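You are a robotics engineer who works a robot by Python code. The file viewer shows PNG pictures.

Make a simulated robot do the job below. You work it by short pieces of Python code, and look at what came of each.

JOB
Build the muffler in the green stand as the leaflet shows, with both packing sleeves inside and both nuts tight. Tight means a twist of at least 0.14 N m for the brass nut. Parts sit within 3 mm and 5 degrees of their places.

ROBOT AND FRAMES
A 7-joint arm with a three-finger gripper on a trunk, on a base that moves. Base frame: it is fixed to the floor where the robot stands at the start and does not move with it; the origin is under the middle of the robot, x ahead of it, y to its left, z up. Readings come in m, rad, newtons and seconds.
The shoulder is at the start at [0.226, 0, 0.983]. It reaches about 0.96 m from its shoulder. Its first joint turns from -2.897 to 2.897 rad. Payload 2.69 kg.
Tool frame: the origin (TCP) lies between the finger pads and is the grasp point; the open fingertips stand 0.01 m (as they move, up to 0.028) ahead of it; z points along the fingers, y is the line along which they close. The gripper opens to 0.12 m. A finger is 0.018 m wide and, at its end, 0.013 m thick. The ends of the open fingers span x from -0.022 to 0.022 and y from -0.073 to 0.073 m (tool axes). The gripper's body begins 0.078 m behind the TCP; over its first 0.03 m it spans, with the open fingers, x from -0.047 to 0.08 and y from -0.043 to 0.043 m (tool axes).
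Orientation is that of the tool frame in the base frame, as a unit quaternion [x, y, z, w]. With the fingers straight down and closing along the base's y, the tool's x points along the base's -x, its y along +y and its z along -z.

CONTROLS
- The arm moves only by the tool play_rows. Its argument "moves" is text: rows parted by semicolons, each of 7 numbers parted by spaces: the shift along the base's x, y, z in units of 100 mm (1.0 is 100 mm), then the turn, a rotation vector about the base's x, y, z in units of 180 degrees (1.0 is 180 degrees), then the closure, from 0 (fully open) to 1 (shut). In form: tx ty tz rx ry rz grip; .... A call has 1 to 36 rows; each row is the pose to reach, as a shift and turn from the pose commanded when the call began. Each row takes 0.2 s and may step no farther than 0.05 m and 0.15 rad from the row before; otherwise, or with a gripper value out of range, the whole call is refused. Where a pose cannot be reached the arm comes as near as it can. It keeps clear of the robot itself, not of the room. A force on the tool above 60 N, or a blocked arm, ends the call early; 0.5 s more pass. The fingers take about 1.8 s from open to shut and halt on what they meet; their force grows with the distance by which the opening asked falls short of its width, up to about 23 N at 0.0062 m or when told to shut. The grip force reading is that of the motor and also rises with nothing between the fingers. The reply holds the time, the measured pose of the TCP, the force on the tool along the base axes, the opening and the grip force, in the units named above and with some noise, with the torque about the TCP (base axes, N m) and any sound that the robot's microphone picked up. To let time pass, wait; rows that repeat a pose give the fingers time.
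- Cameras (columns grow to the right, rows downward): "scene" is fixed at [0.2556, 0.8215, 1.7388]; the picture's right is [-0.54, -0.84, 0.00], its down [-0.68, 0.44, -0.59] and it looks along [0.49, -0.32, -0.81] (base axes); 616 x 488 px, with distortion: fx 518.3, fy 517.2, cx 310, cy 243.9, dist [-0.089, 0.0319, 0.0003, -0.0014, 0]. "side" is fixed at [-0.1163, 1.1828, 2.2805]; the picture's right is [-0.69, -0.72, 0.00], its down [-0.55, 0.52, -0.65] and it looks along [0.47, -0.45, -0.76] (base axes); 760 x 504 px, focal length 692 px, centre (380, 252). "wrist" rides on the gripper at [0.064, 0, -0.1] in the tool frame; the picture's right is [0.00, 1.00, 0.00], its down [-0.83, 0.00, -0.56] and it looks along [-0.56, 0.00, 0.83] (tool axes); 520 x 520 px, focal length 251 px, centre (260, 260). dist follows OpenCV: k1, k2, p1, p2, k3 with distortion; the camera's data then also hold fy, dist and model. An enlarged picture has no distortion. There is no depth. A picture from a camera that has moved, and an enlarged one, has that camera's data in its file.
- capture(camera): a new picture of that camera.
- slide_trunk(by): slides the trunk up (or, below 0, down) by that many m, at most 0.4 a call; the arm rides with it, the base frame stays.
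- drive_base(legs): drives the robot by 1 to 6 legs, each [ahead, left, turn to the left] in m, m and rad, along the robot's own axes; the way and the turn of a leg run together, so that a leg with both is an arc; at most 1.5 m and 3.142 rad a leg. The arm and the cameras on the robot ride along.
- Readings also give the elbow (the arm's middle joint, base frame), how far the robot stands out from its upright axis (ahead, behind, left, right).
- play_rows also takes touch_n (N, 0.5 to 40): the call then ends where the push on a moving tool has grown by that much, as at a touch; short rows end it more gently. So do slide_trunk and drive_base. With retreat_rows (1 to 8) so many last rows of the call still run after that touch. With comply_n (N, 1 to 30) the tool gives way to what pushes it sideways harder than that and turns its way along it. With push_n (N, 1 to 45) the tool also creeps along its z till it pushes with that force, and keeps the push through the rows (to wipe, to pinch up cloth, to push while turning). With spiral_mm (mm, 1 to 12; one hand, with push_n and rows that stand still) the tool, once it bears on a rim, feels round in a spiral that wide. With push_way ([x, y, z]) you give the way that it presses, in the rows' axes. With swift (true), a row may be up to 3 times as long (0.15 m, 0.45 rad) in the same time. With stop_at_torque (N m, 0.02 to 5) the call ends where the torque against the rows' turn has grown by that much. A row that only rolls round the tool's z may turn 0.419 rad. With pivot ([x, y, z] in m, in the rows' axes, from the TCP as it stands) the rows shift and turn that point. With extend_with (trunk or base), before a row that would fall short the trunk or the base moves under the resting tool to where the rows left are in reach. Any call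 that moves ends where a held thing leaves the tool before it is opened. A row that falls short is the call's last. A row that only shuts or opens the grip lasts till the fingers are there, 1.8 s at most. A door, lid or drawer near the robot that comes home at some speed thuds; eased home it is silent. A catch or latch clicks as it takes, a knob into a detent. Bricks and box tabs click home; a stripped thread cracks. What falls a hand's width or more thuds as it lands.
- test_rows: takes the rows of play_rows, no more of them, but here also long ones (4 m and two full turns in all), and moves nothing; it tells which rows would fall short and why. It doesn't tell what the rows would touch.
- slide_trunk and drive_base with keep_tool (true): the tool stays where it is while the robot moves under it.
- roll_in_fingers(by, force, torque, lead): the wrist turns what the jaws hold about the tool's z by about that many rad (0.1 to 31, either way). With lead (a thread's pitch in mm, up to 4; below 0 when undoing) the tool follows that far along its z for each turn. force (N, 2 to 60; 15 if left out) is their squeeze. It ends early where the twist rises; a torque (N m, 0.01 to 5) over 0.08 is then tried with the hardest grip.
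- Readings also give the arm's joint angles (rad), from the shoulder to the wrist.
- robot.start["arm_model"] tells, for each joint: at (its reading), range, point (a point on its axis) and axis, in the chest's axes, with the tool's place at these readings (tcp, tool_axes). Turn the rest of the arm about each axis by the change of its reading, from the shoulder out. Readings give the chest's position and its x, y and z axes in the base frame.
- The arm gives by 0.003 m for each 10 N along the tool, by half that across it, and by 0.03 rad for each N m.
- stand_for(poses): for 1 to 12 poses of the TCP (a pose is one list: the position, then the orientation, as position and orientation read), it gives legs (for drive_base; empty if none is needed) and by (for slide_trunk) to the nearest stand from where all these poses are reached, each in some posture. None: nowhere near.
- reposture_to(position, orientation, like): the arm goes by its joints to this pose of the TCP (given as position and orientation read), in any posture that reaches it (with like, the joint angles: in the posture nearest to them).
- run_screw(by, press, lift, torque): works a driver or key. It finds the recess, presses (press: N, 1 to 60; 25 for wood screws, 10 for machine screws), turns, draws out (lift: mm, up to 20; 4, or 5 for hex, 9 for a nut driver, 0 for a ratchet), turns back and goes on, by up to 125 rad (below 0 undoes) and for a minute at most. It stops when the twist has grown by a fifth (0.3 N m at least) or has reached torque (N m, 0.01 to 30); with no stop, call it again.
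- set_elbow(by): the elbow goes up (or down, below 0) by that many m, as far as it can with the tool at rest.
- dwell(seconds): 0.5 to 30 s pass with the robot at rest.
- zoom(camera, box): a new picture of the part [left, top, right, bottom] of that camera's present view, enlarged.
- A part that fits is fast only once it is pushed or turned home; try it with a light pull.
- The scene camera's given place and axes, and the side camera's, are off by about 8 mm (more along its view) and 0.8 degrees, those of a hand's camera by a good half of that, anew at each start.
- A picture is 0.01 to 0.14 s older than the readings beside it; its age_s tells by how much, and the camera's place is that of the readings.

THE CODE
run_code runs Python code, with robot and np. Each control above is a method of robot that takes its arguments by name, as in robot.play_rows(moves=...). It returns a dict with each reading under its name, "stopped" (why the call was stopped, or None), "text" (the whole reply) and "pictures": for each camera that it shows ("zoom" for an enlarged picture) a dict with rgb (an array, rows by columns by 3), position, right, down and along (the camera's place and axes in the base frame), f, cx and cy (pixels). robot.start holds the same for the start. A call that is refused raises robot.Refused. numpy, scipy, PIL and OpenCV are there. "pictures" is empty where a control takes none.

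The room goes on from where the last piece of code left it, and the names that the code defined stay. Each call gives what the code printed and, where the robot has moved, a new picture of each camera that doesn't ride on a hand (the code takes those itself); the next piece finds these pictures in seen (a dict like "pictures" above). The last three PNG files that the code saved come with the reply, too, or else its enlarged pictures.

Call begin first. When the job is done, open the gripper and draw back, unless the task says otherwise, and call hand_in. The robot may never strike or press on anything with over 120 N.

Request:
begin()

```text
The code runs in /workdir/runs/start0.
t: 0.0
position: [0.5499, -0.2836, 1.0408]
orientation: [0.0, 1.0, -0.001, 0.001]
force: [-0.8, 0.2, -0.7]
moment: [-0.02, 0.03, -0.01]
finger_gap: 0.1201
grip_force: 0.1
joint angles: [-0.201, 1.881, 1.045, 1.731, -2.0, -2.007, -1.71]
elbow: [0.5637, 0.0395, 1.1091]
trunk travel left (down, up): [-0.56, 0.053]
robot x, y, heading: [0.0014, -0.0011, 0.0]
stands out: [0.637, 0.306, 0.306, 0.366]
chest position: [0.1256, -0.0002, 0.9834]
chest axes: [[1.0, 0.0, 0.0], [0.0, 1.0, 0.0], [0.0, 0.0, 1.0]]
at 0 s; pictures: scene, side
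```

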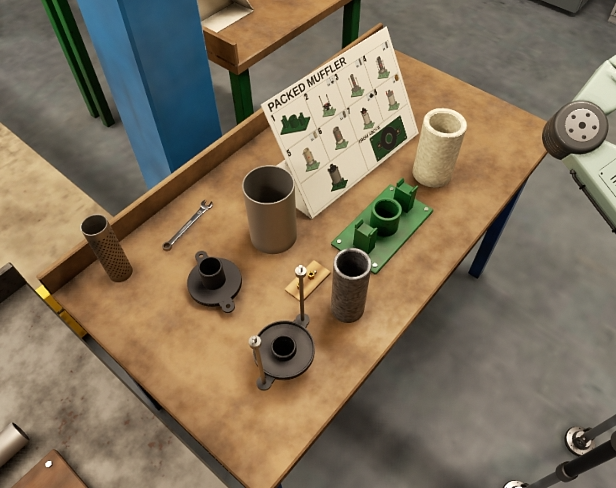

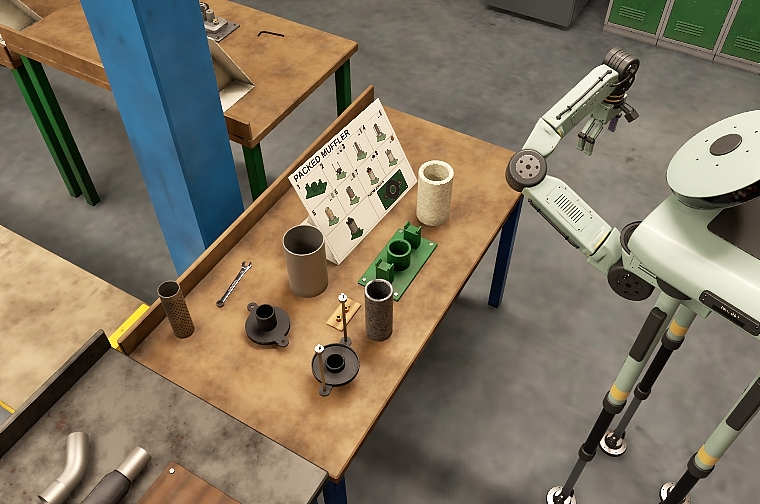

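```python
from PIL import Image
import cv2
print(robot.start.keys())
print(robot.start['arm_model'])
def save(p,name):
    Image.fromarray(np.asarray(p['rgb']).astype(np.uint8)).save(name)
z=robot.zoom(camera='scene',box=[255,20,425,225])
p=z['pictures']['zoom'];print({k:(v if k!='rgb' else v.shape) for k,v in p.items()})
save(p,'a.png')
z=robot.zoom(camera='side',box=[280,90,425,270])
save(z['pictures']['zoom'],'b.png')
z=robot.zoom(camera='scene',box=[170,150,450,400])
save(z['pictures']['zoom'],'c.png')
```

```text
dict_keys(['stopped', 'text', 't', 'position', 'orientation', 'force', 'moment', 'finger_gap', 'grip_force', 'joint angles', 'elbow', 'trunk travel left (down, up)', 'robot x, y, heading', 'stands out', 'chest position', 'chest axes', 'pictures', 'arm_model'])
{'at': [-0.20054, 1.88146, 1.04528, 1.73067, -2.00067, -2.00765, -1.71112], 'range': [[-2.86234, 2.86234], [-1.15192, 2.16421], [-2.56563, 2.56563], [0.03491, 2.56563], [-2.86234, 2.86234], [-2.00713, 2.00713], [-3.00197, 3.00197]], 'point': [[0.1, 0.0, 0.1], [0.1, 0.0, 0.0], [0.2008, 0.0205, 0.033], [0.4367, 0.0373, 0.1269], [0.4547, -0.0644, 0.1889], [0.4237, -0.284, 0.2925], [0.4237, -0.284, 0.2225]], 'axis': [[0.0, 0.0, -1.0], [0.1992, -0.98, 0.0], [0.9331, 0.1897, 0.3057], [0.3591, -0.439, -0.8236], [-0.1267, -0.8972, 0.423], [-0.9902, 0.1398, -0.0001], [0.0001, 0.0001, -1.0]], 'slides': [False, False, False, False, False, False, False], 'tcp': [0.4237, -0.284, 0.0571], 'tool_axes': [[-1.0, -0.0001, -0.0001], [-0.0001, 1.0, 0.0001], [0.0001, 0.0001, -1.0]]}
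{'position': array([0.2556, 0.8215, 1.7388]), 'right': array([-0.5416, -0.8406,  0.    ]), 'down': array([-0.6805,  0.4385, -0.5871]), 'along': array([ 0.4935, -0.318 , -0.8095]), 'f': 1201.8, 'cx': 236.3, 'cy': 531.4, 'age_s': 0.088, 'rgb': (488, 616, 3)}
at 0 s; pictures: a.png, b.png, c.png
```

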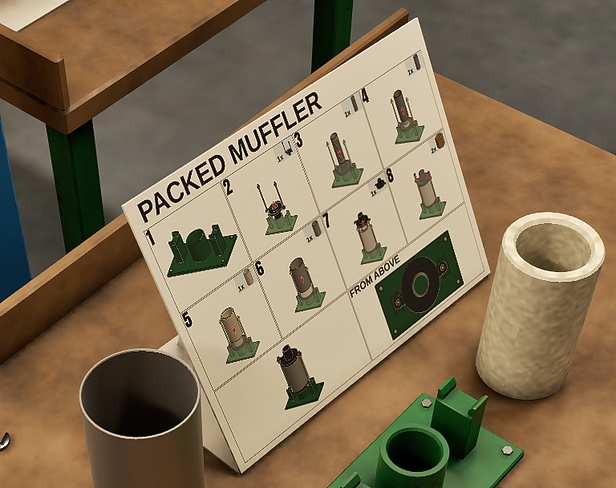

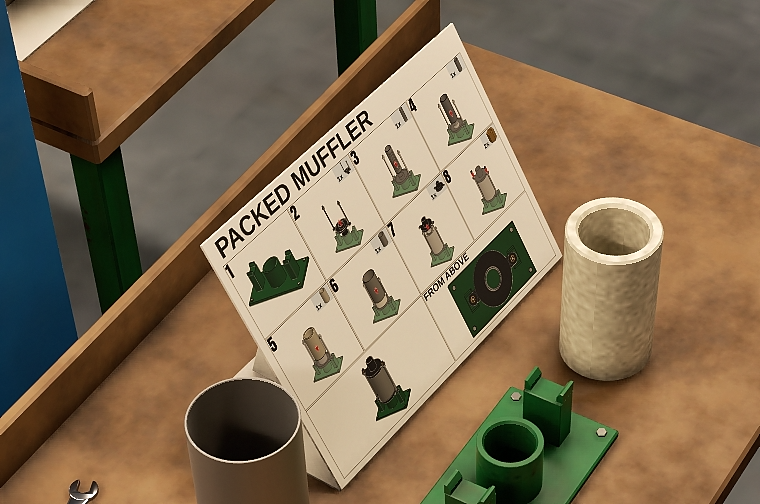

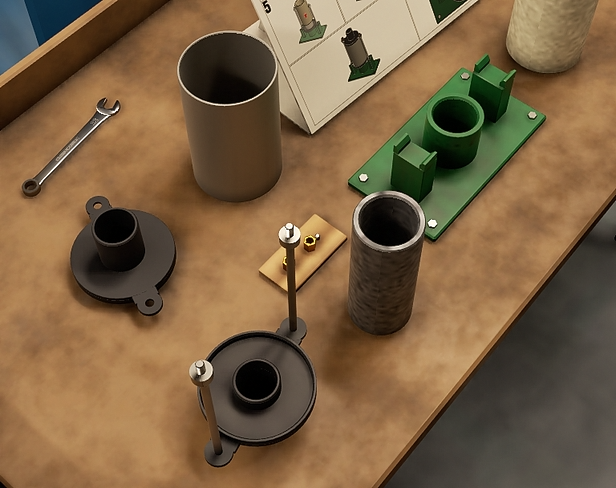

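```python
def zm(cam,box,name=None,scale=1):
    z=robot.zoom(camera=cam,box=box)['pictures']['zoom']
    if name:
        im=Image.fromarray(np.asarray(z['rgb']).astype(np.uint8))
        if scale!=1: im=im.resize((int(im.width*scale),int(im.height*scale)),Image.LANCZOS)
        im.save(name)
    return z
zm('scene',[270,65,372,146],'a.png',1.6)
zm('scene',[322,40,424,121],'b.png',1.6)
zm('scene',[285,105,387,186],'c.png',1.6)
```

```text
at 0 s; pictures: a.png, b.png, c.png
```

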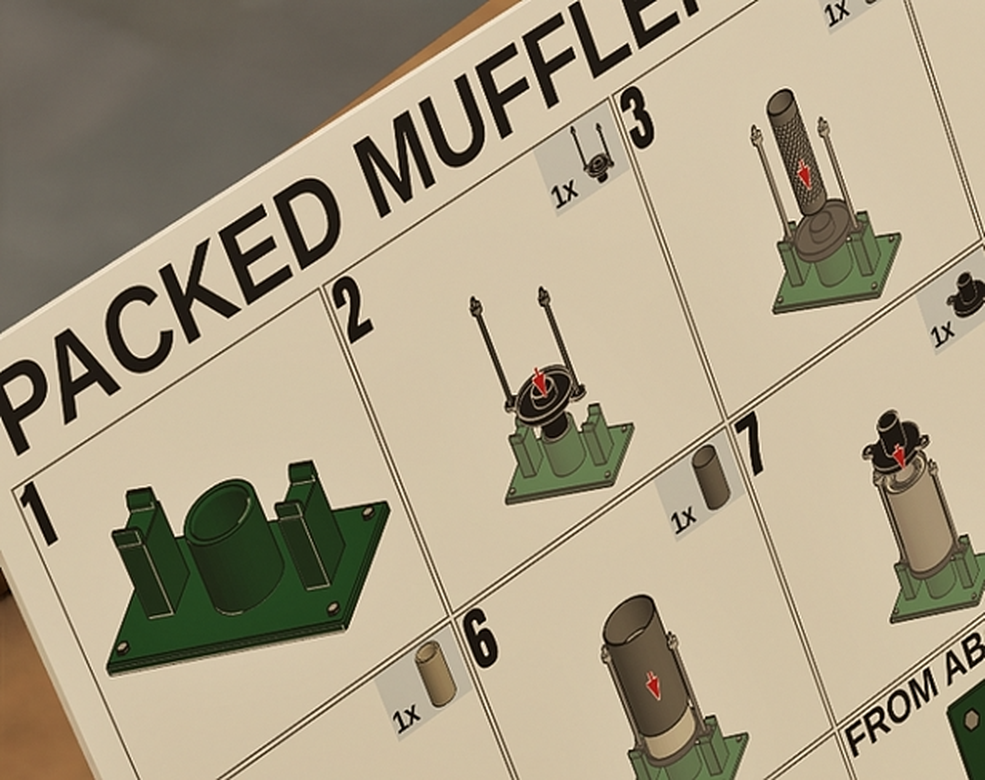

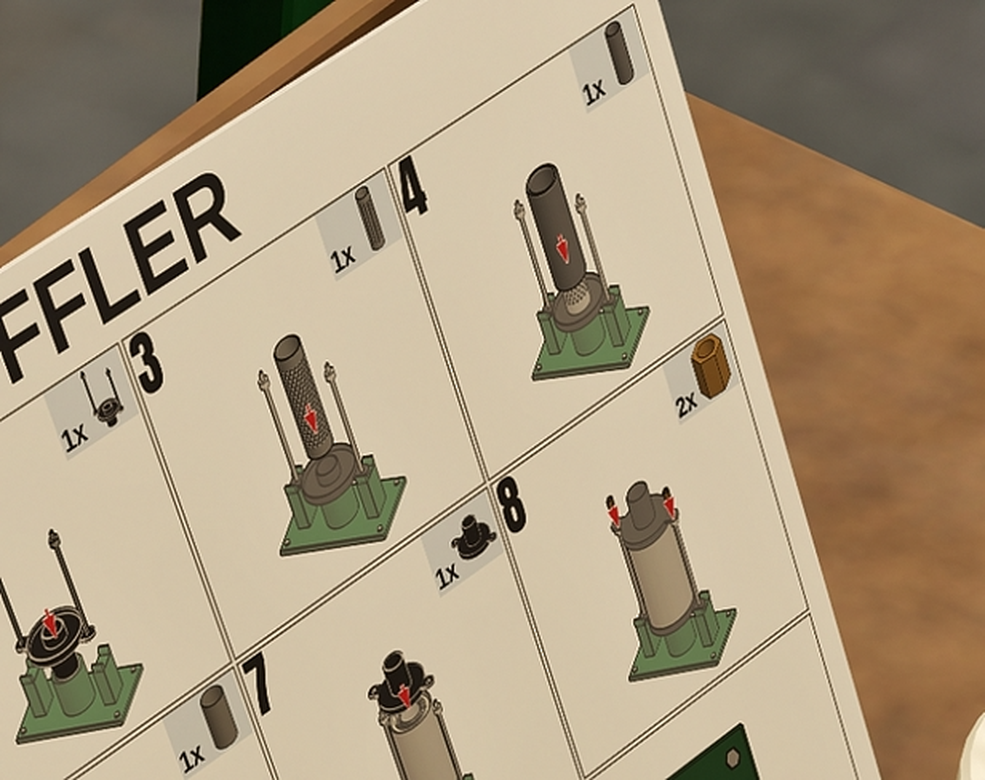

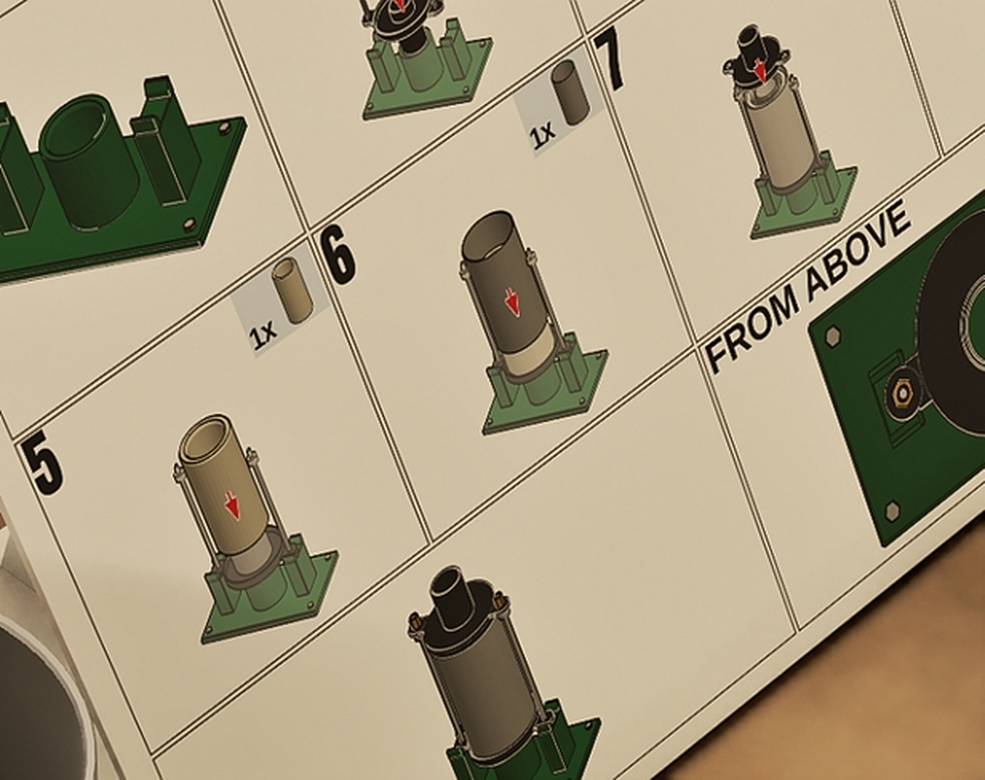

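```python
zm('scene',[235,250,375,400],'a.png',1.8)
zm('scene',[270,245,340,305],'b.png',1.6)
zm('scene',[320,165,450,280],'c.png',1.6)
```

```text
at 0 s; pictures: a.png, b.png, c.png
```

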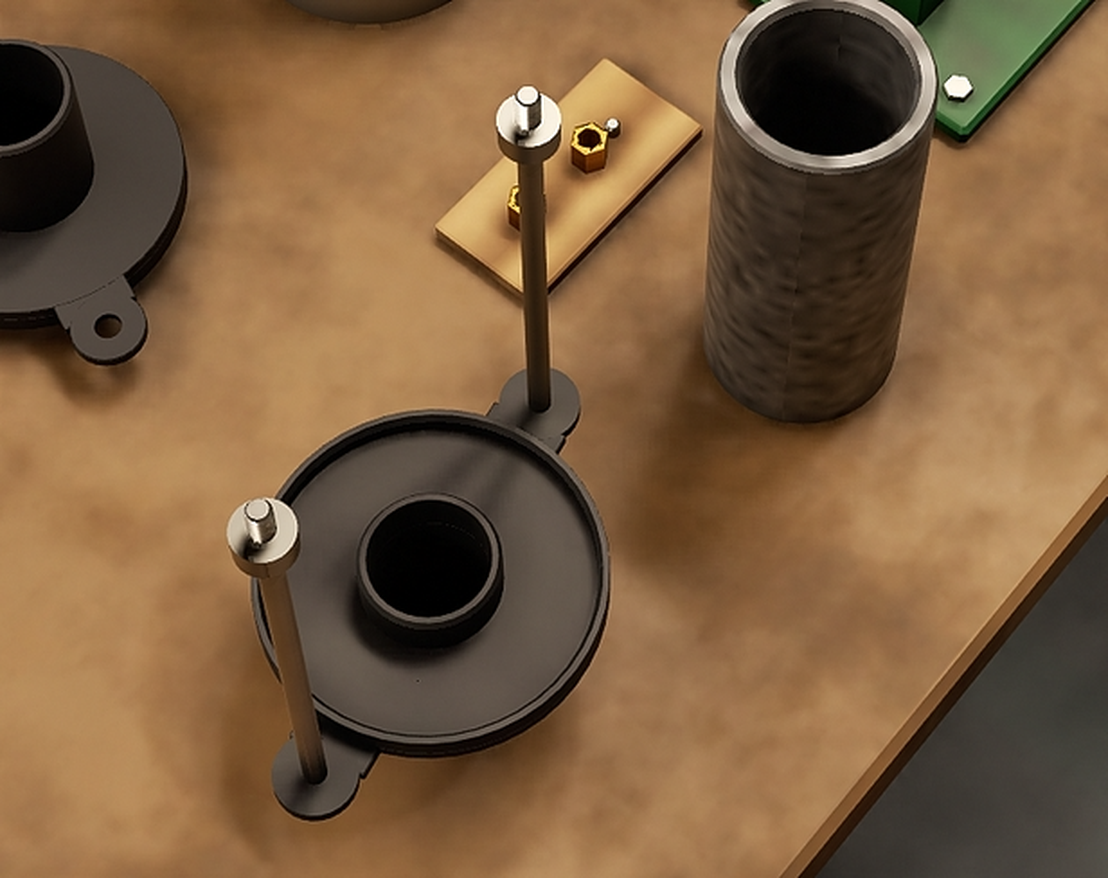

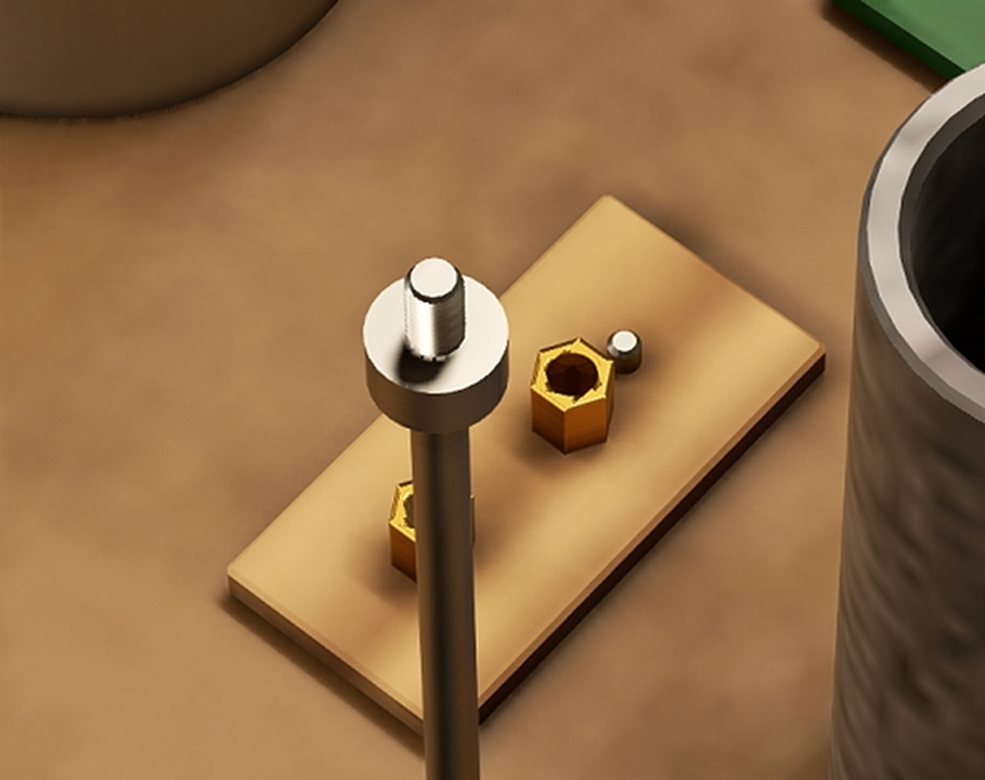

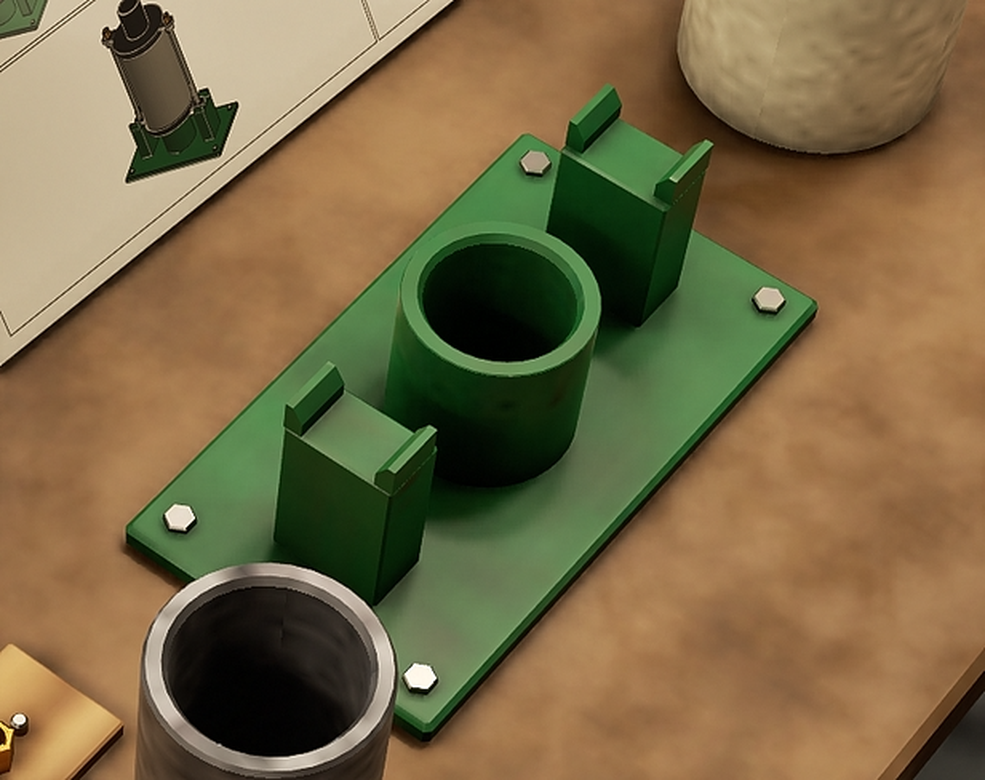

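```python
zm('scene',[160,190,300,320],'a.png',1.8)
zm('scene',[65,200,165,290],'b.png',1.6)
zm('scene',[320,105,422,200],'c.png',1.6)
```

```text
at 0 s; pictures: a.png, b.png, c.png
```

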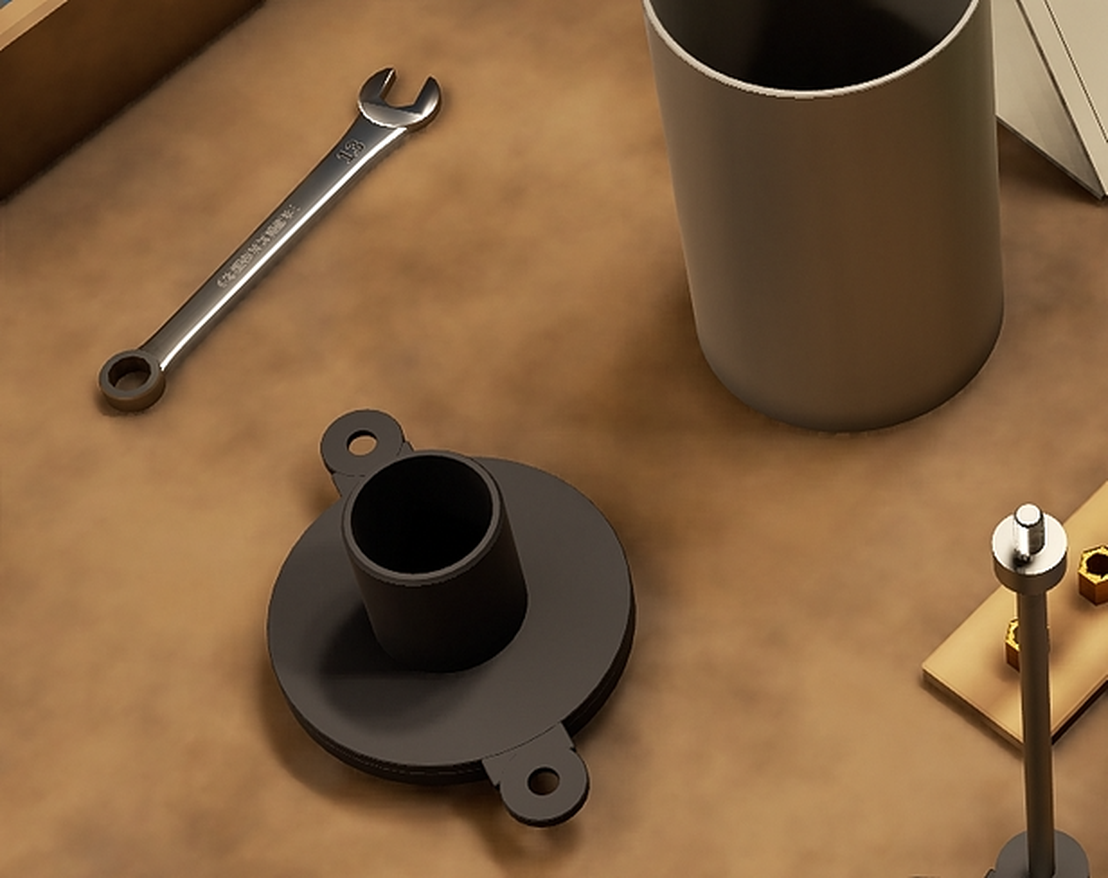

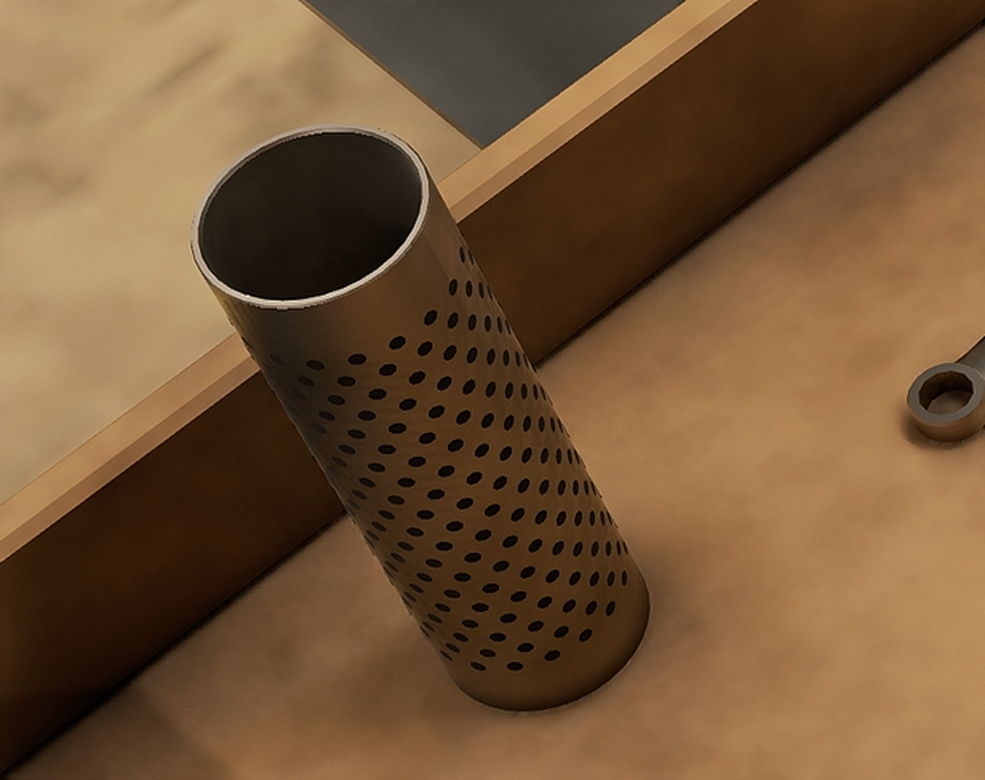

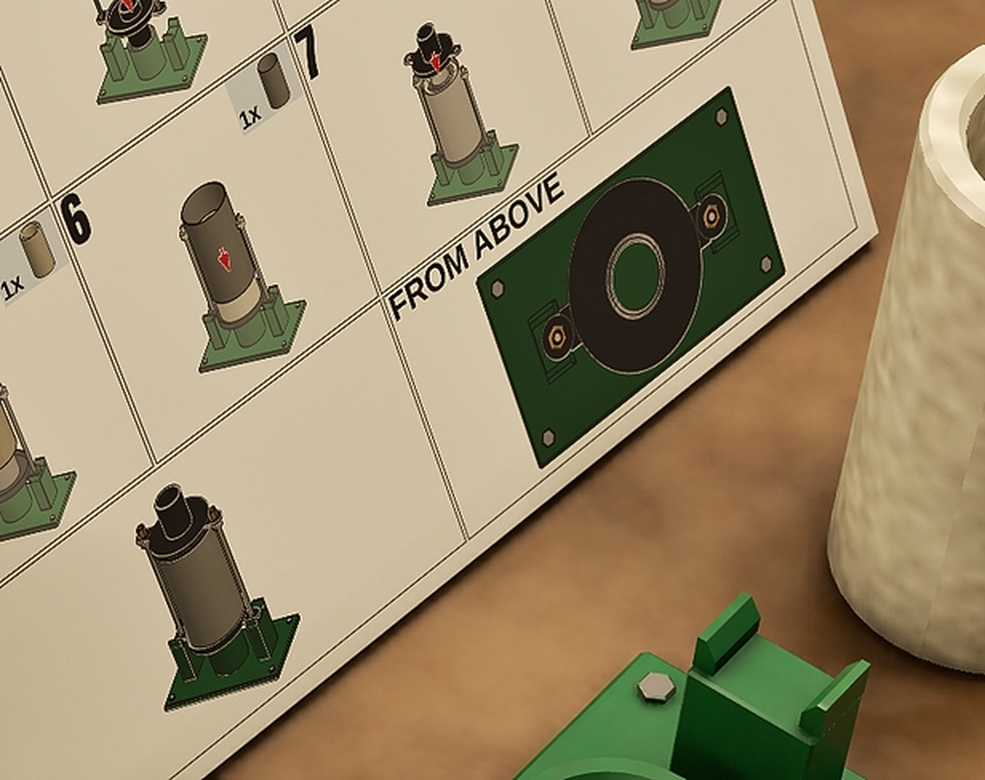

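```python
from scipy.spatial.transform import Rotation as Rot
from scipy.optimize import least_squares
np.set_printoptions(precision=4,suppress=True,linewidth=160)
def ray(p,u,v):
    x=(u-p['cx'])/p['f']; y=(v-p['cy'])/p.get('fy',p['f'])
    if p.get('dist') is not None:
        K=np.array([[p['f'],0,p['cx']],[0,p.get('fy',p['f']),p['cy']],[0,0,1]])
        x,y=cv2.undistortPoints(np.array([[[u,v]]],float),K,np.array(p['dist'],float))[0,0]
    d=np.array(p['along'])+x*np.array(p['right'])+y*np.array(p['down'])
    return np.array(p['position'],float),d/np.linalg.norm(d)
def proj(p,P):
    P=np.atleast_2d(P)-np.array(p['position'])
    z=P@np.array(p['along']); x=P@np.array(p['right'])/z; y=P@np.array(p['down'])/z
    if p.get('dist') is not None:
        k1,k2,p1,p2,k3=p['dist']; r2=x*x+y*y; c=1+k1*r2+k2*r2**2+k3*r2**3
        x,y=x*c+2*p1*x*y+p2*(r2+2*x*x), y*c+p1*(r2+2*y*y)+2*p2*x*y
    return np.stack([p['cx']+p['f']*x,p['cy']+p.get('fy',p['f'])*y],-1)
def atz(p,u,v,z):
    o,d=ray(p,u,v); return o+d*(z-o[2])/d[2]
def tri(obs):
    A=np.zeros((3,3));b=np.zeros(3);rs=[]
    for p,u,v in obs:
        o,d=ray(p,u,v);M=np.eye(3)-np.outer(d,d);A+=M;b+=M@o;rs.append((o,M))
    X=np.linalg.solve(A,b)
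    return X,[round(float(np.linalg.norm(M@(X-o))),4) for o,M in rs]
S1=zm('side',[235,255,415,405],'a.png',1.5)
S2=zm('side',[350,150,470,310],'b.png',1.5)
S3=zm('side',[145,215,335,355],'c.png',1.5)
print(robot.start['pictures']['scene'].keys())
```

```text
dict_keys(['position', 'right', 'down', 'along', 'f', 'cx', 'cy', 'fy', 'dist', 'model', 'age_s', 'rgb'])
at 0 s; pictures: a.png, b.png, c.png
```

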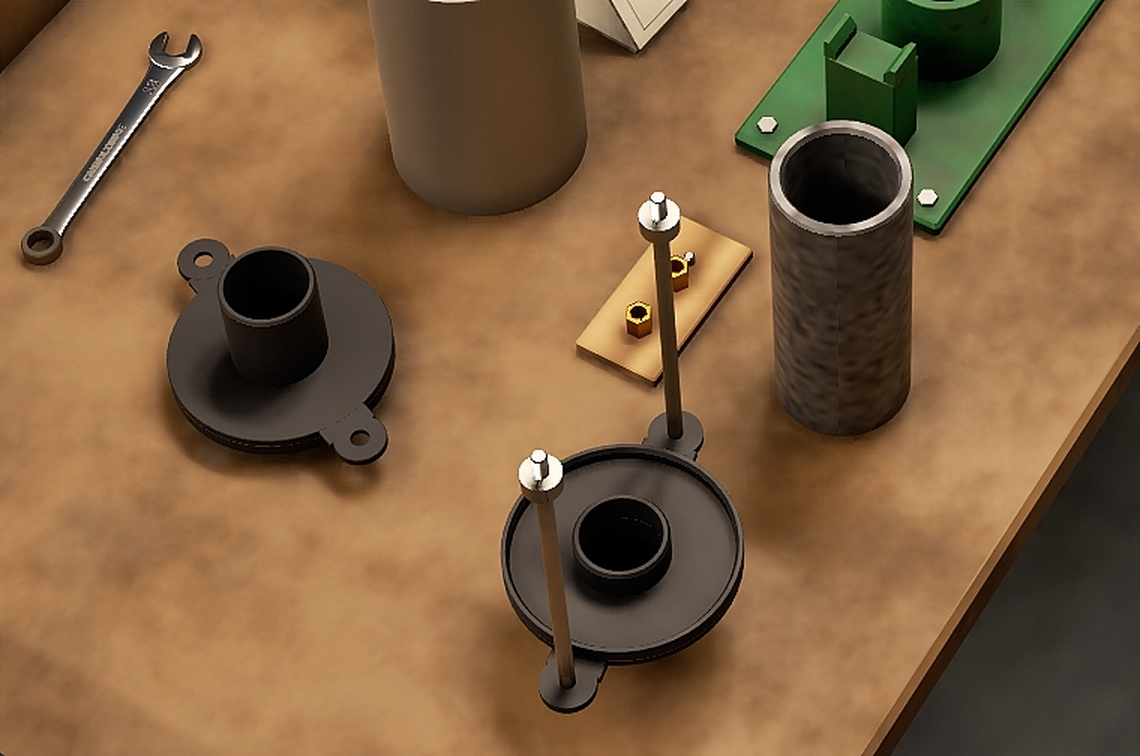

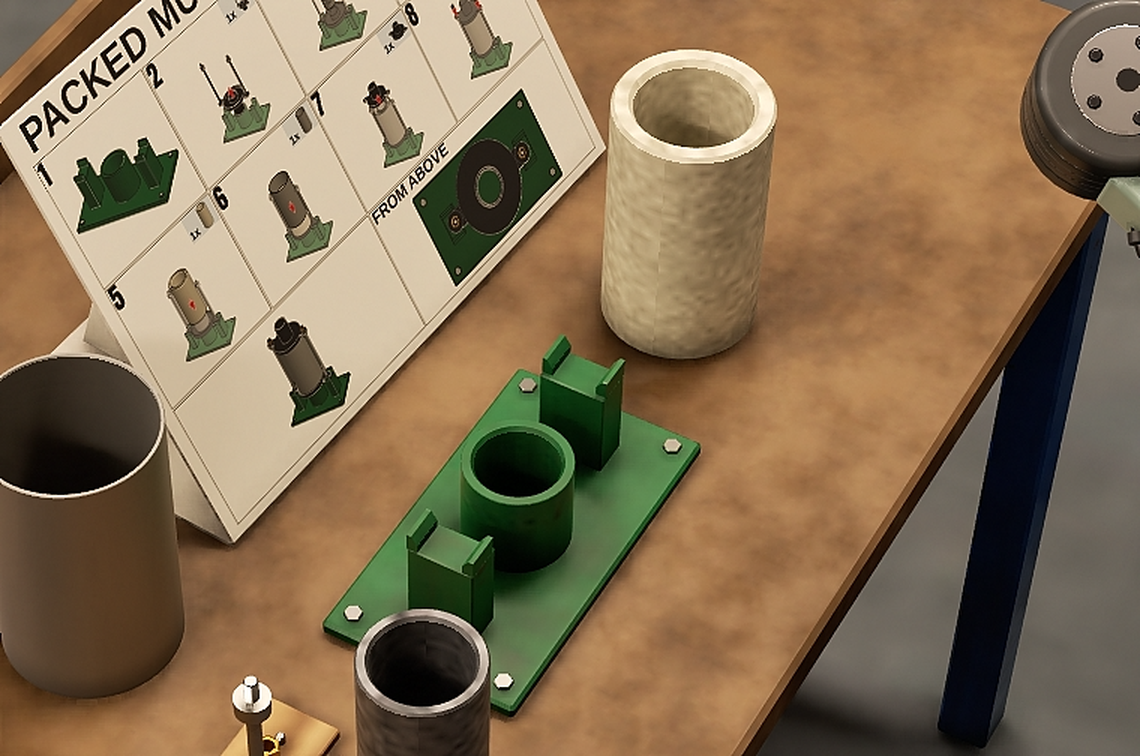

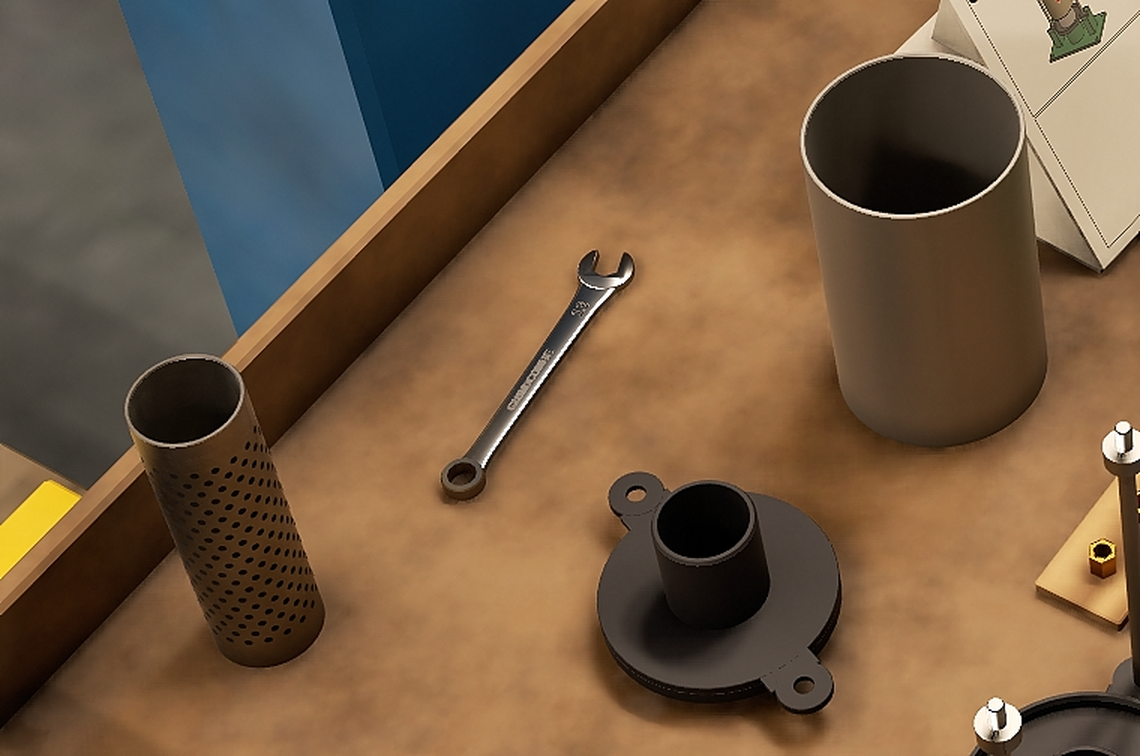

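```python
sc=robot.start['pictures']['scene']; sd=robot.start['pictures']['side']
C1=zm('scene',[235,250,375,400]);C2=zm('scene',[320,165,450,280]);C3=zm('scene',[160,190,300,320]);C4=zm('scene',[65,200,165,290])
def T(n,a,sa,pa,b,sb,pb):
    print(n,*tri([(a,pa[0]/sa,pa[1]/sa),(b,pb[0]/sb,pb[1]/sb)]))
T('rod1 top',C1,1.8,(527,96),S1,1.5,(658,198))
T('rod2 top',C1,1.8,(258,509),S1,1.5,(539,457))
T('rod1 base',C1,1.8,(539,405),S1,1.5,(674,433))
T('rod2 base',C1,1.8,(314,775),S1,1.5,(567,683))
T('spigot',C1,1.8,(429,558),S1,1.5,(621,536))
T('wool top',C1,1.8,(828,82),S1,1.5,(841,177))
T('nut1',C1,1.8,(589,137),S1,1.5,(678,266))
T('bolt a',C2,1.6,(180,517),S2,1.5,(353,612))
T('bolt b',C2,1.6,(421,677),S2,1.5,(504,680))
T('bolt c',C2,1.6,(769,299),S2,1.5,(672,445))
T('bolt d',C2,1.6,(535,162),S2,1.5,(528,384))
T('socket',C2,1.6,(501,298),S2,1.5,(518,463))
T('topcap',C3,1.8,(422,516),S3,1.5,(703,521))
T('hole1',C3,1.8,(361,442),S3,1.5,(636,493))
T('hole2',C3,1.8,(544,780),S3,1.5,(805,685))
T('perf',C4,1.6,(310,217),S3,1.5,(185,400))
T('shell',sc,1,(269,185),S3,1.5,(914,136))
T('pale',sc,1,(444,121),S2,1.5,(693,106))
w=robot.capture(camera='wrist');save(w['pictures']['wrist'],'a.png')
print(w['text'])
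```

```text
rod1 top [0.6543 0.5754 1.0145] [0.0108, 0.0108]
rod2 top [0.5944 0.6994 0.9937] [0.0094, 0.0094]
rod1 base [0.6793 0.5571 0.7706] [0.0104, 0.0104]
rod2 base [0.6016 0.6949 0.7797] [0.0092, 0.0092]
spigot [0.6417 0.6252 0.7905] [0.0102, 0.0102]
wool top [0.7012 0.4182 0.8403] [0.011, 0.011]
nut1 [0.7646 0.4797 0.7649] [0.0133, 0.0133]
bolt a [0.805  0.3764 0.763 ] [0.0136, 0.0136]
bolt b [0.8235 0.2269 0.5313] [0.011, 0.011]
bolt c [ 1.279  -0.4935 -0.156 ] [0.007, 0.007]
bolt d [-1.8058  2.9556  4.9395] [0.0012, 0.0012]
socket [ 1.1651 -0.1329  0.1929] [0.0139, 0.0139]
topcap [0.8315 0.6825 0.8751] [0.0098, 0.0098]
hole1 [0.8946 0.6803 0.8343] [0.0101, 0.0101]
hole2 [0.7789 0.6786 0.7909] [0.011, 0.011]
perf [0.9679 0.8435 0.9797] [0.0063, 0.0063]
shell [0.7987 0.556  1.071 ] [0.0079, 0.0079]
pale [0.7605 0.1638 1.0605] [0.0177, 0.0177]
taken
at 0 s; pictures: a.png
```

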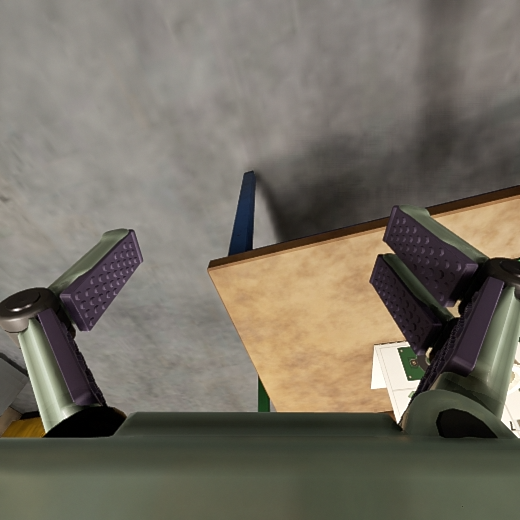

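```python
W0=w['pictures']['wrist']
print({k:v for k,v in W0.items() if k!='rgb'})
print('corner',tri([(W0,208,268),(sd,521,153)]))
for zt in (0.72,0.75,0.78):
    print('--',zt)
    print('corner',atz(W0,208,268,zt),atz(sd,521,153,zt),'edge',atz(W0,519,192,zt))
    print('near corner',atz(sd,334,478,zt),atz(sc,276,484,zt))
    for n,(u,v) in dict(a=(180,517),b=(421,677),c=(769,299),d=(535,162)).items():
        print(n,atz(C2,u/1.6,v/1.6,zt+0.01))
    print('perf',atz(C4,552/1.6,620/1.6,zt),'shell',atz(C3,848/1.8,310/1.8,zt),'wool',atz(C1,800/1.8,340/1.8,zt),'nut',atz(C1,589/1.8,157/1.8,zt+.005),'pale',atz(sc,433,170,zt))
    print('botcap',atz(C1,429/1.8,590/1.8,zt+0.05),'topcap',atz(C3,450/1.8,612/1.8,zt+.02))
```

```text
{'position': array([ 0.485 , -0.2844,  1.1402]), 'right': array([-0.0048,  1.    , -0.    ]), 'down': array([0.8315, 0.0041, 0.5554]), 'along': array([ 0.5554,  0.0027, -0.8316]), 'f': 251.1, 'cx': 260.0, 'cy': 260.0, 'age_s': 0.11}
corner (array([ 0.8252, -0.399 ,  0.7095]), [0.026, 0.026])
-- 0.72
corner [ 0.7859 -0.3899  0.72  ] [ 0.849  -0.4067  0.72  ] edge [0.6242 0.1576 0.72  ]
near corner [0.4315 0.8059 0.72  ] [0.4504 0.7701 0.72  ]
a [0.8394 0.3617 0.73  ]
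b [0.7372 0.3306 0.73  ]
c [0.803  0.1172 0.73  ]
d [0.9054 0.1484 0.73  ]
perf [1.0494 0.8395 0.72  ] shell [0.9459 0.4837 0.72  ] wool [0.6814 0.4477 0.72  ] nut [0.7926 0.4726 0.725 ] pale [0.9047 0.0033 0.72  ]
botcap [0.65   0.6309 0.77  ] topcap [0.895  0.6684 0.74  ]
-- 0.75
corner [ 0.7644 -0.3823  0.75  ] [ 0.8304 -0.3762  0.75  ] edge [0.6142 0.1261 0.75  ]
near corner [0.421  0.8132 0.75  ] [0.4446 0.7716 0.75  ]
a [0.822  0.3754 0.76  ]
b [0.7229 0.3452 0.76  ]
c [0.7867 0.1381 0.76  ]
d [0.8861 0.1685 0.76  ]
perf [1.0261 0.839  0.75  ] shell [0.9256 0.4937 0.75  ] wool [0.6689 0.4587 0.75  ] nut [0.7767 0.4829 0.755 ] pale [0.8856 0.0274 0.75  ]
botcap [0.6377 0.6368 0.8   ] topcap [0.8758 0.673  0.77  ]
-- 0.78
corner [ 0.743  -0.3748  0.78  ] [ 0.8119 -0.3456  0.78  ] edge [0.6043 0.0945 0.78  ]
near corner [0.4105 0.8204 0.78  ] [0.4389 0.7732 0.78  ]
a [0.8047 0.3891 0.79  ]
b [0.7085 0.3598 0.79  ]
c [0.7705 0.1591 0.79  ]
d [0.8668 0.1885 0.79  ]
perf [1.0027 0.8385 0.78  ] shell [0.9052 0.5036 0.78  ] wool [0.6564 0.4697 0.78  ] nut [0.7609 0.4933 0.785 ] pale [0.8665 0.0515 0.78  ]
botcap [0.6255 0.6427 0.83  ] topcap [0.8566 0.6776 0.8   ]
at 0 s; pictures: none, as the robot has not moved
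```

```python
AM=robot.start['arm_model']
q0=np.array(AM['at']);RNG=np.array(AM['range']);PT=np.array(AM['point']);AX=np.array(AM['axis']);AX/=np.linalg.norm(AX,axis=1)[:,None]
R0=np.array(AM['tool_axes']).T
def fk(q,full=False):
    R=np.eye(3);t=np.zeros(3);pts=[]
    for i in range(7):
        pts.append(R@PT[i]+t)
        Ri=Rot.from_rotvec(AX[i]*(q[i]-q0[i])).as_matrix()
        t=R@(PT[i]-Ri@PT[i])+t;R=R@Ri
    if full: return R@np.array(AM['tcp'])+t,R@R0,pts
    return R@np.array(AM['tcp'])+t,R@R0
rng=np.random.default_rng(0)
def ik(p,R,seed,wz=False):
    def f(q):
        pp,RR=fk(q)
        return np.r_[(pp-p),0.3*(Rot.from_matrix(RR@R.T).as_rotvec() if not wz else RR[:,2]-R[:,2]),1e-4*(q-seed)]
    s=least_squares(f,np.clip(seed,RNG[:,0]+1e-3,RNG[:,1]-1e-3),bounds=(RNG[:,0],RNG[:,1]),max_nfev=60)
    return s.x,np.linalg.norm(s.fun[:6])
Rdown=np.diag([-1.,1,-1])
for z in (-0.25,-0.1,0.0,0.05,0.1,0.12,0.14,0.16,0.18):
    s=''
    for r in (0.2,0.25,0.3,0.35,0.4,0.45,0.5,0.55,0.6,0.65,0.7):
        q,e=ik(np.array([0.1+r,0,z]),Rdown,np.array([0.5,2.0,1.2,1.5,-1.8,-1.8,-1.0]),True)
        s+=' %5.1f'%(e*1000)
    print(z,s,q)
```

```text
-0.25   56.3  17.1   0.0   0.0   0.0   0.0   0.0   0.0   0.0   0.0   0.0 [-0.3518  1.5308  1.5224  0.7043 -1.5078 -1.5717 -1.0001]
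-0.1   25.7   0.0   0.0   0.0   0.0   0.0   0.0   0.0   0.0   0.0   0.0 [-0.2718  1.7413  1.4699  0.5362 -1.572  -1.7687 -1.0002]
0.0    0.0   0.0   0.0   0.0   0.0   0.0   0.0   0.0   0.0   0.0  12.1 [-0.1032  1.8999  1.5781  0.1954 -1.6413 -1.8681  2.9486]
0.05    0.0   0.0   0.0   0.0   0.0   0.0   0.0   0.0   0.0   0.0  26.2 [-0.1057  1.9671  1.5847  0.1953 -1.6594 -1.9048  2.929 ]
0.1    0.0   0.0   0.0   0.0   0.0   0.0   0.0   0.0   0.0   6.5  42.8 [-0.1079  2.0438  1.71    0.1955 -1.7946 -1.9237  2.8636]
0.12    0.0   0.0   0.0   0.0   0.0   0.0   0.0   0.0   0.0  14.3  50.1 [-0.1091  2.0702  1.7221  0.1955 -1.8107 -1.9331  2.7955]
0.14    0.0   0.0   0.0   0.0   0.0   0.0   0.0   1.9   6.4  22.4  57.8 [-0.1113  2.09    1.6698  0.1956 -1.7633 -1.9476  2.8744]
0.16    0.0   0.0   0.0   1.5   4.7   7.9  11.3  15.0  19.5  31.3  65.8 [-0.1128  2.0952  1.4734  0.1954 -1.5718 -1.9751  2.8802]
0.18    6.1   8.8  11.7  14.7  17.9  21.1  24.5  28.2  32.6  42.4  74.2 [-0.114   2.1152  1.4322  0.1956 -1.5344 -1.9866  2.8378]
at 0 s; pictures: none, as the robot has not moved
```

```python
LAST=robot.start
def upd(r):
    global LAST
    if 'position' in r: LAST=r
    return r
def P(): return np.array(LAST['position'],float)
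def RR(): return Rot.from_quat(LAST['orientation'])
def brief(r,tag=''):
    R=Rot.from_quat(r['orientation']).as_matrix()
    yaw=np.degrees(np.arctan2(-R[1,0],-R[0,0]))
    print(tag,'t',r['t'],'p',r['position'],'yaw %.1f'%yaw,'z',np.round(R[:,2],3),'F',r['force'],'M',r['moment'],'gap',r['finger_gap'],'gf',r['grip_force'],'stop:',r['stopped'])
def Rd(yaw_deg,tilt_deg=0):
    # fingers down; yaw 0: tool x = -X, tool y=+Y ; tilt>0: fingers lean away from camera side
    return Rot.from_euler('z',yaw_deg,degrees=True)*Rot.from_euler('y',-tilt_deg,degrees=True)*Rot.from_matrix(Rdown)
GRIP=0.0
def fmt(rows): return '; '.join(' '.join('%.5f'%x for x in r) for r in rows)
def mkrows(dp,rv,g,step=0.03,rstep=0.12,hold=1,ease=True):
    n=max(1,int(np.ceil(max(np.linalg.norm(dp)/step,np.linalg.norm(rv)/rstep))))
    if ease and n>=2:
        w=np.ones(n+2);w[0]=w[-1]=0.35; 
        if n>=4: w[1]=w[-2]=0.75
        s=np.cumsum(w)/w.sum()
    else: s=np.arange(1,n+1)/n
    rows=[np.r_[dp*k*10,rv*k/np.pi,g] for k in s]
    return rows+[rows[-1]]*hold
def rel(dp=(0,0,0),rv=(0,0,0),g=None,step=0.03,rstep=0.12,hold=1,ease=True,q=False,**kw):
    global GRIP
    if g is not None: GRIP=g
    rows=mkrows(np.array(dp,float),np.array(rv,float),GRIP,step,rstep,hold,ease)
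    assert len(rows)<=36,len(rows)
    r=upd(robot.play_rows(moves=fmt(rows),**kw))
    if not q or r['stopped']: brief(r)
    return r
def test(p,R=None):
    dp=np.array(p)-P(); rv=np.zeros(3) if R is None else (R*RR().inv()).as_rotvec()
    return robot.test_rows(moves=fmt(mkrows(dp,rv,GRIP,0.04,0.14,0,False)))
def go(p,R=None,**kw):
    dp=np.array(p)-P(); rv=np.zeros(3) if R is None else (R*RR().inv()).as_rotvec()
    return rel(dp,rv,**kw)
r=upd(robot.slide_trunk(by=0.05));print(r['text'])
r=rel((-0.03,0,0.06));print(r['text'])
r=upd(robot.drive_base(legs=[[0.05,0.28,0],[0,0,0.28],[0.11,0,0]]));print(r['text'])
```

```text
t: 1.2
position: [0.549, -0.2828, 1.0903]
orientation: [0.0, 1.0, -0.001, 0.001]
force: [-0.1, 0.5, 0.0]
moment: [0.0, -0.05, -0.02]
finger_gap: 0.1201
grip_force: 0.0
joint angles: [-0.202, 1.881, 1.045, 1.731, -2.002, -2.007, -1.712]
elbow: [0.5622, 0.0356, 1.1631]
trunk travel left (down, up): [-0.61, 0.003]
robot x, y, heading: [0.0014, -0.0011, 0.0]
stands out: [0.637, 0.306, 0.306, 0.365]
chest position: [0.1268, 0.0004, 1.033]
chest axes: [[1.0, 0.0, -0.0001], [0.0, 1.0, 0.0], [0.0001, 0.0, 1.0]]
 t 2.6 p [0.5196, -0.2832, 1.1501] yaw 0.0 z [ 0.004 -0.002 -1.   ] F [0.6, -0.6, -0.2] M [-0.03, 0.0, 0.0] gap 0.1201 gf 0.0 stop: None
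t: 2.6
position: [0.5196, -0.2832, 1.1501]
orientation: [0.0, 1.0, -0.001, 0.002]
force: [0.6, -0.6, -0.2]
moment: [-0.03, 0.0, 0.0]
finger_gap: 0.1201
grip_force: 0.0
joint angles: [-0.204, 2.04, 1.014, 1.656, -2.145, -2.018, -1.723]
elbow: [0.539, 0.0339, 1.2149]
joints allow a turn about the tool's z of: [4.712, -1.222]
trunk travel left (down, up): [-0.61, 0.003]
robot x, y, heading: [0.0014, -0.0011, 0.0]
stands out: [0.611, 0.306, 0.306, 0.365]
chest position: [0.1268, 0.0004, 1.0333]
chest axes: [[1.0, 0.0, -0.0001], [0.0, 1.0, 0.0], [0.0001, 0.0, 1.0]]
t: 7.5
position: [0.7317, 0.1864, 1.1505]
orientation: [-0.141, 0.99, 0.001, 0.001]
force: [0.4, 0.5, 0.4]
moment: [0.0, 0.02, 0.03]
finger_gap: 0.1201
grip_force: 0.0
joint angles: [-0.202, 2.04, 1.014, 1.653, -2.145, -2.018, -1.723]
elbow: [0.66, 0.4964, 1.2144]
trunk travel left (down, up): [-0.61, 0.003]
robot x, y, heading: [0.1574, 0.3148, 0.28]
stands out: [0.611, 0.306, 0.306, 0.365]
chest position: [0.2749, 0.3492, 1.0324]
chest axes: [[0.9604, 0.2785, -0.0002], [-0.2785, 0.9604, 0.0], [0.0002, 0.0, 1.0]]
at 7 s; pictures: scene, side
```

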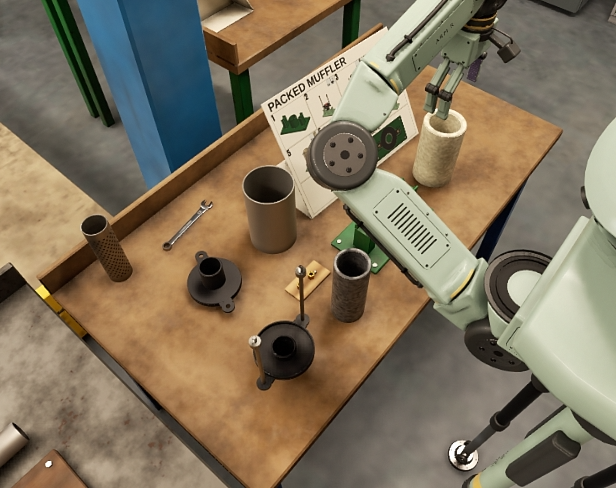

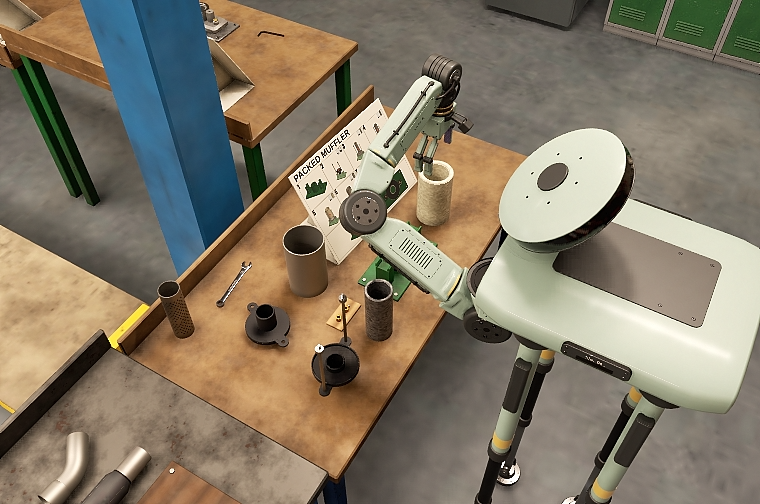

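```python
zm('scene',[400,0,540,125],'a.png',1.5)
zm('side',[390,50,510,190],'b.png',1.5)
def wr(name=None,scale=2):
    p=robot.capture(camera='wrist')['pictures']['wrist']
    if name:
        im=Image.fromarray(np.asarray(p['rgb']).astype(np.uint8)); im.resize((int(520*scale),int(520*scale)),Image.LANCZOS).save(name)
    return p
W1=wr('c.png')
```

```text
at 7 s; pictures: a.png, b.png, c.png
```

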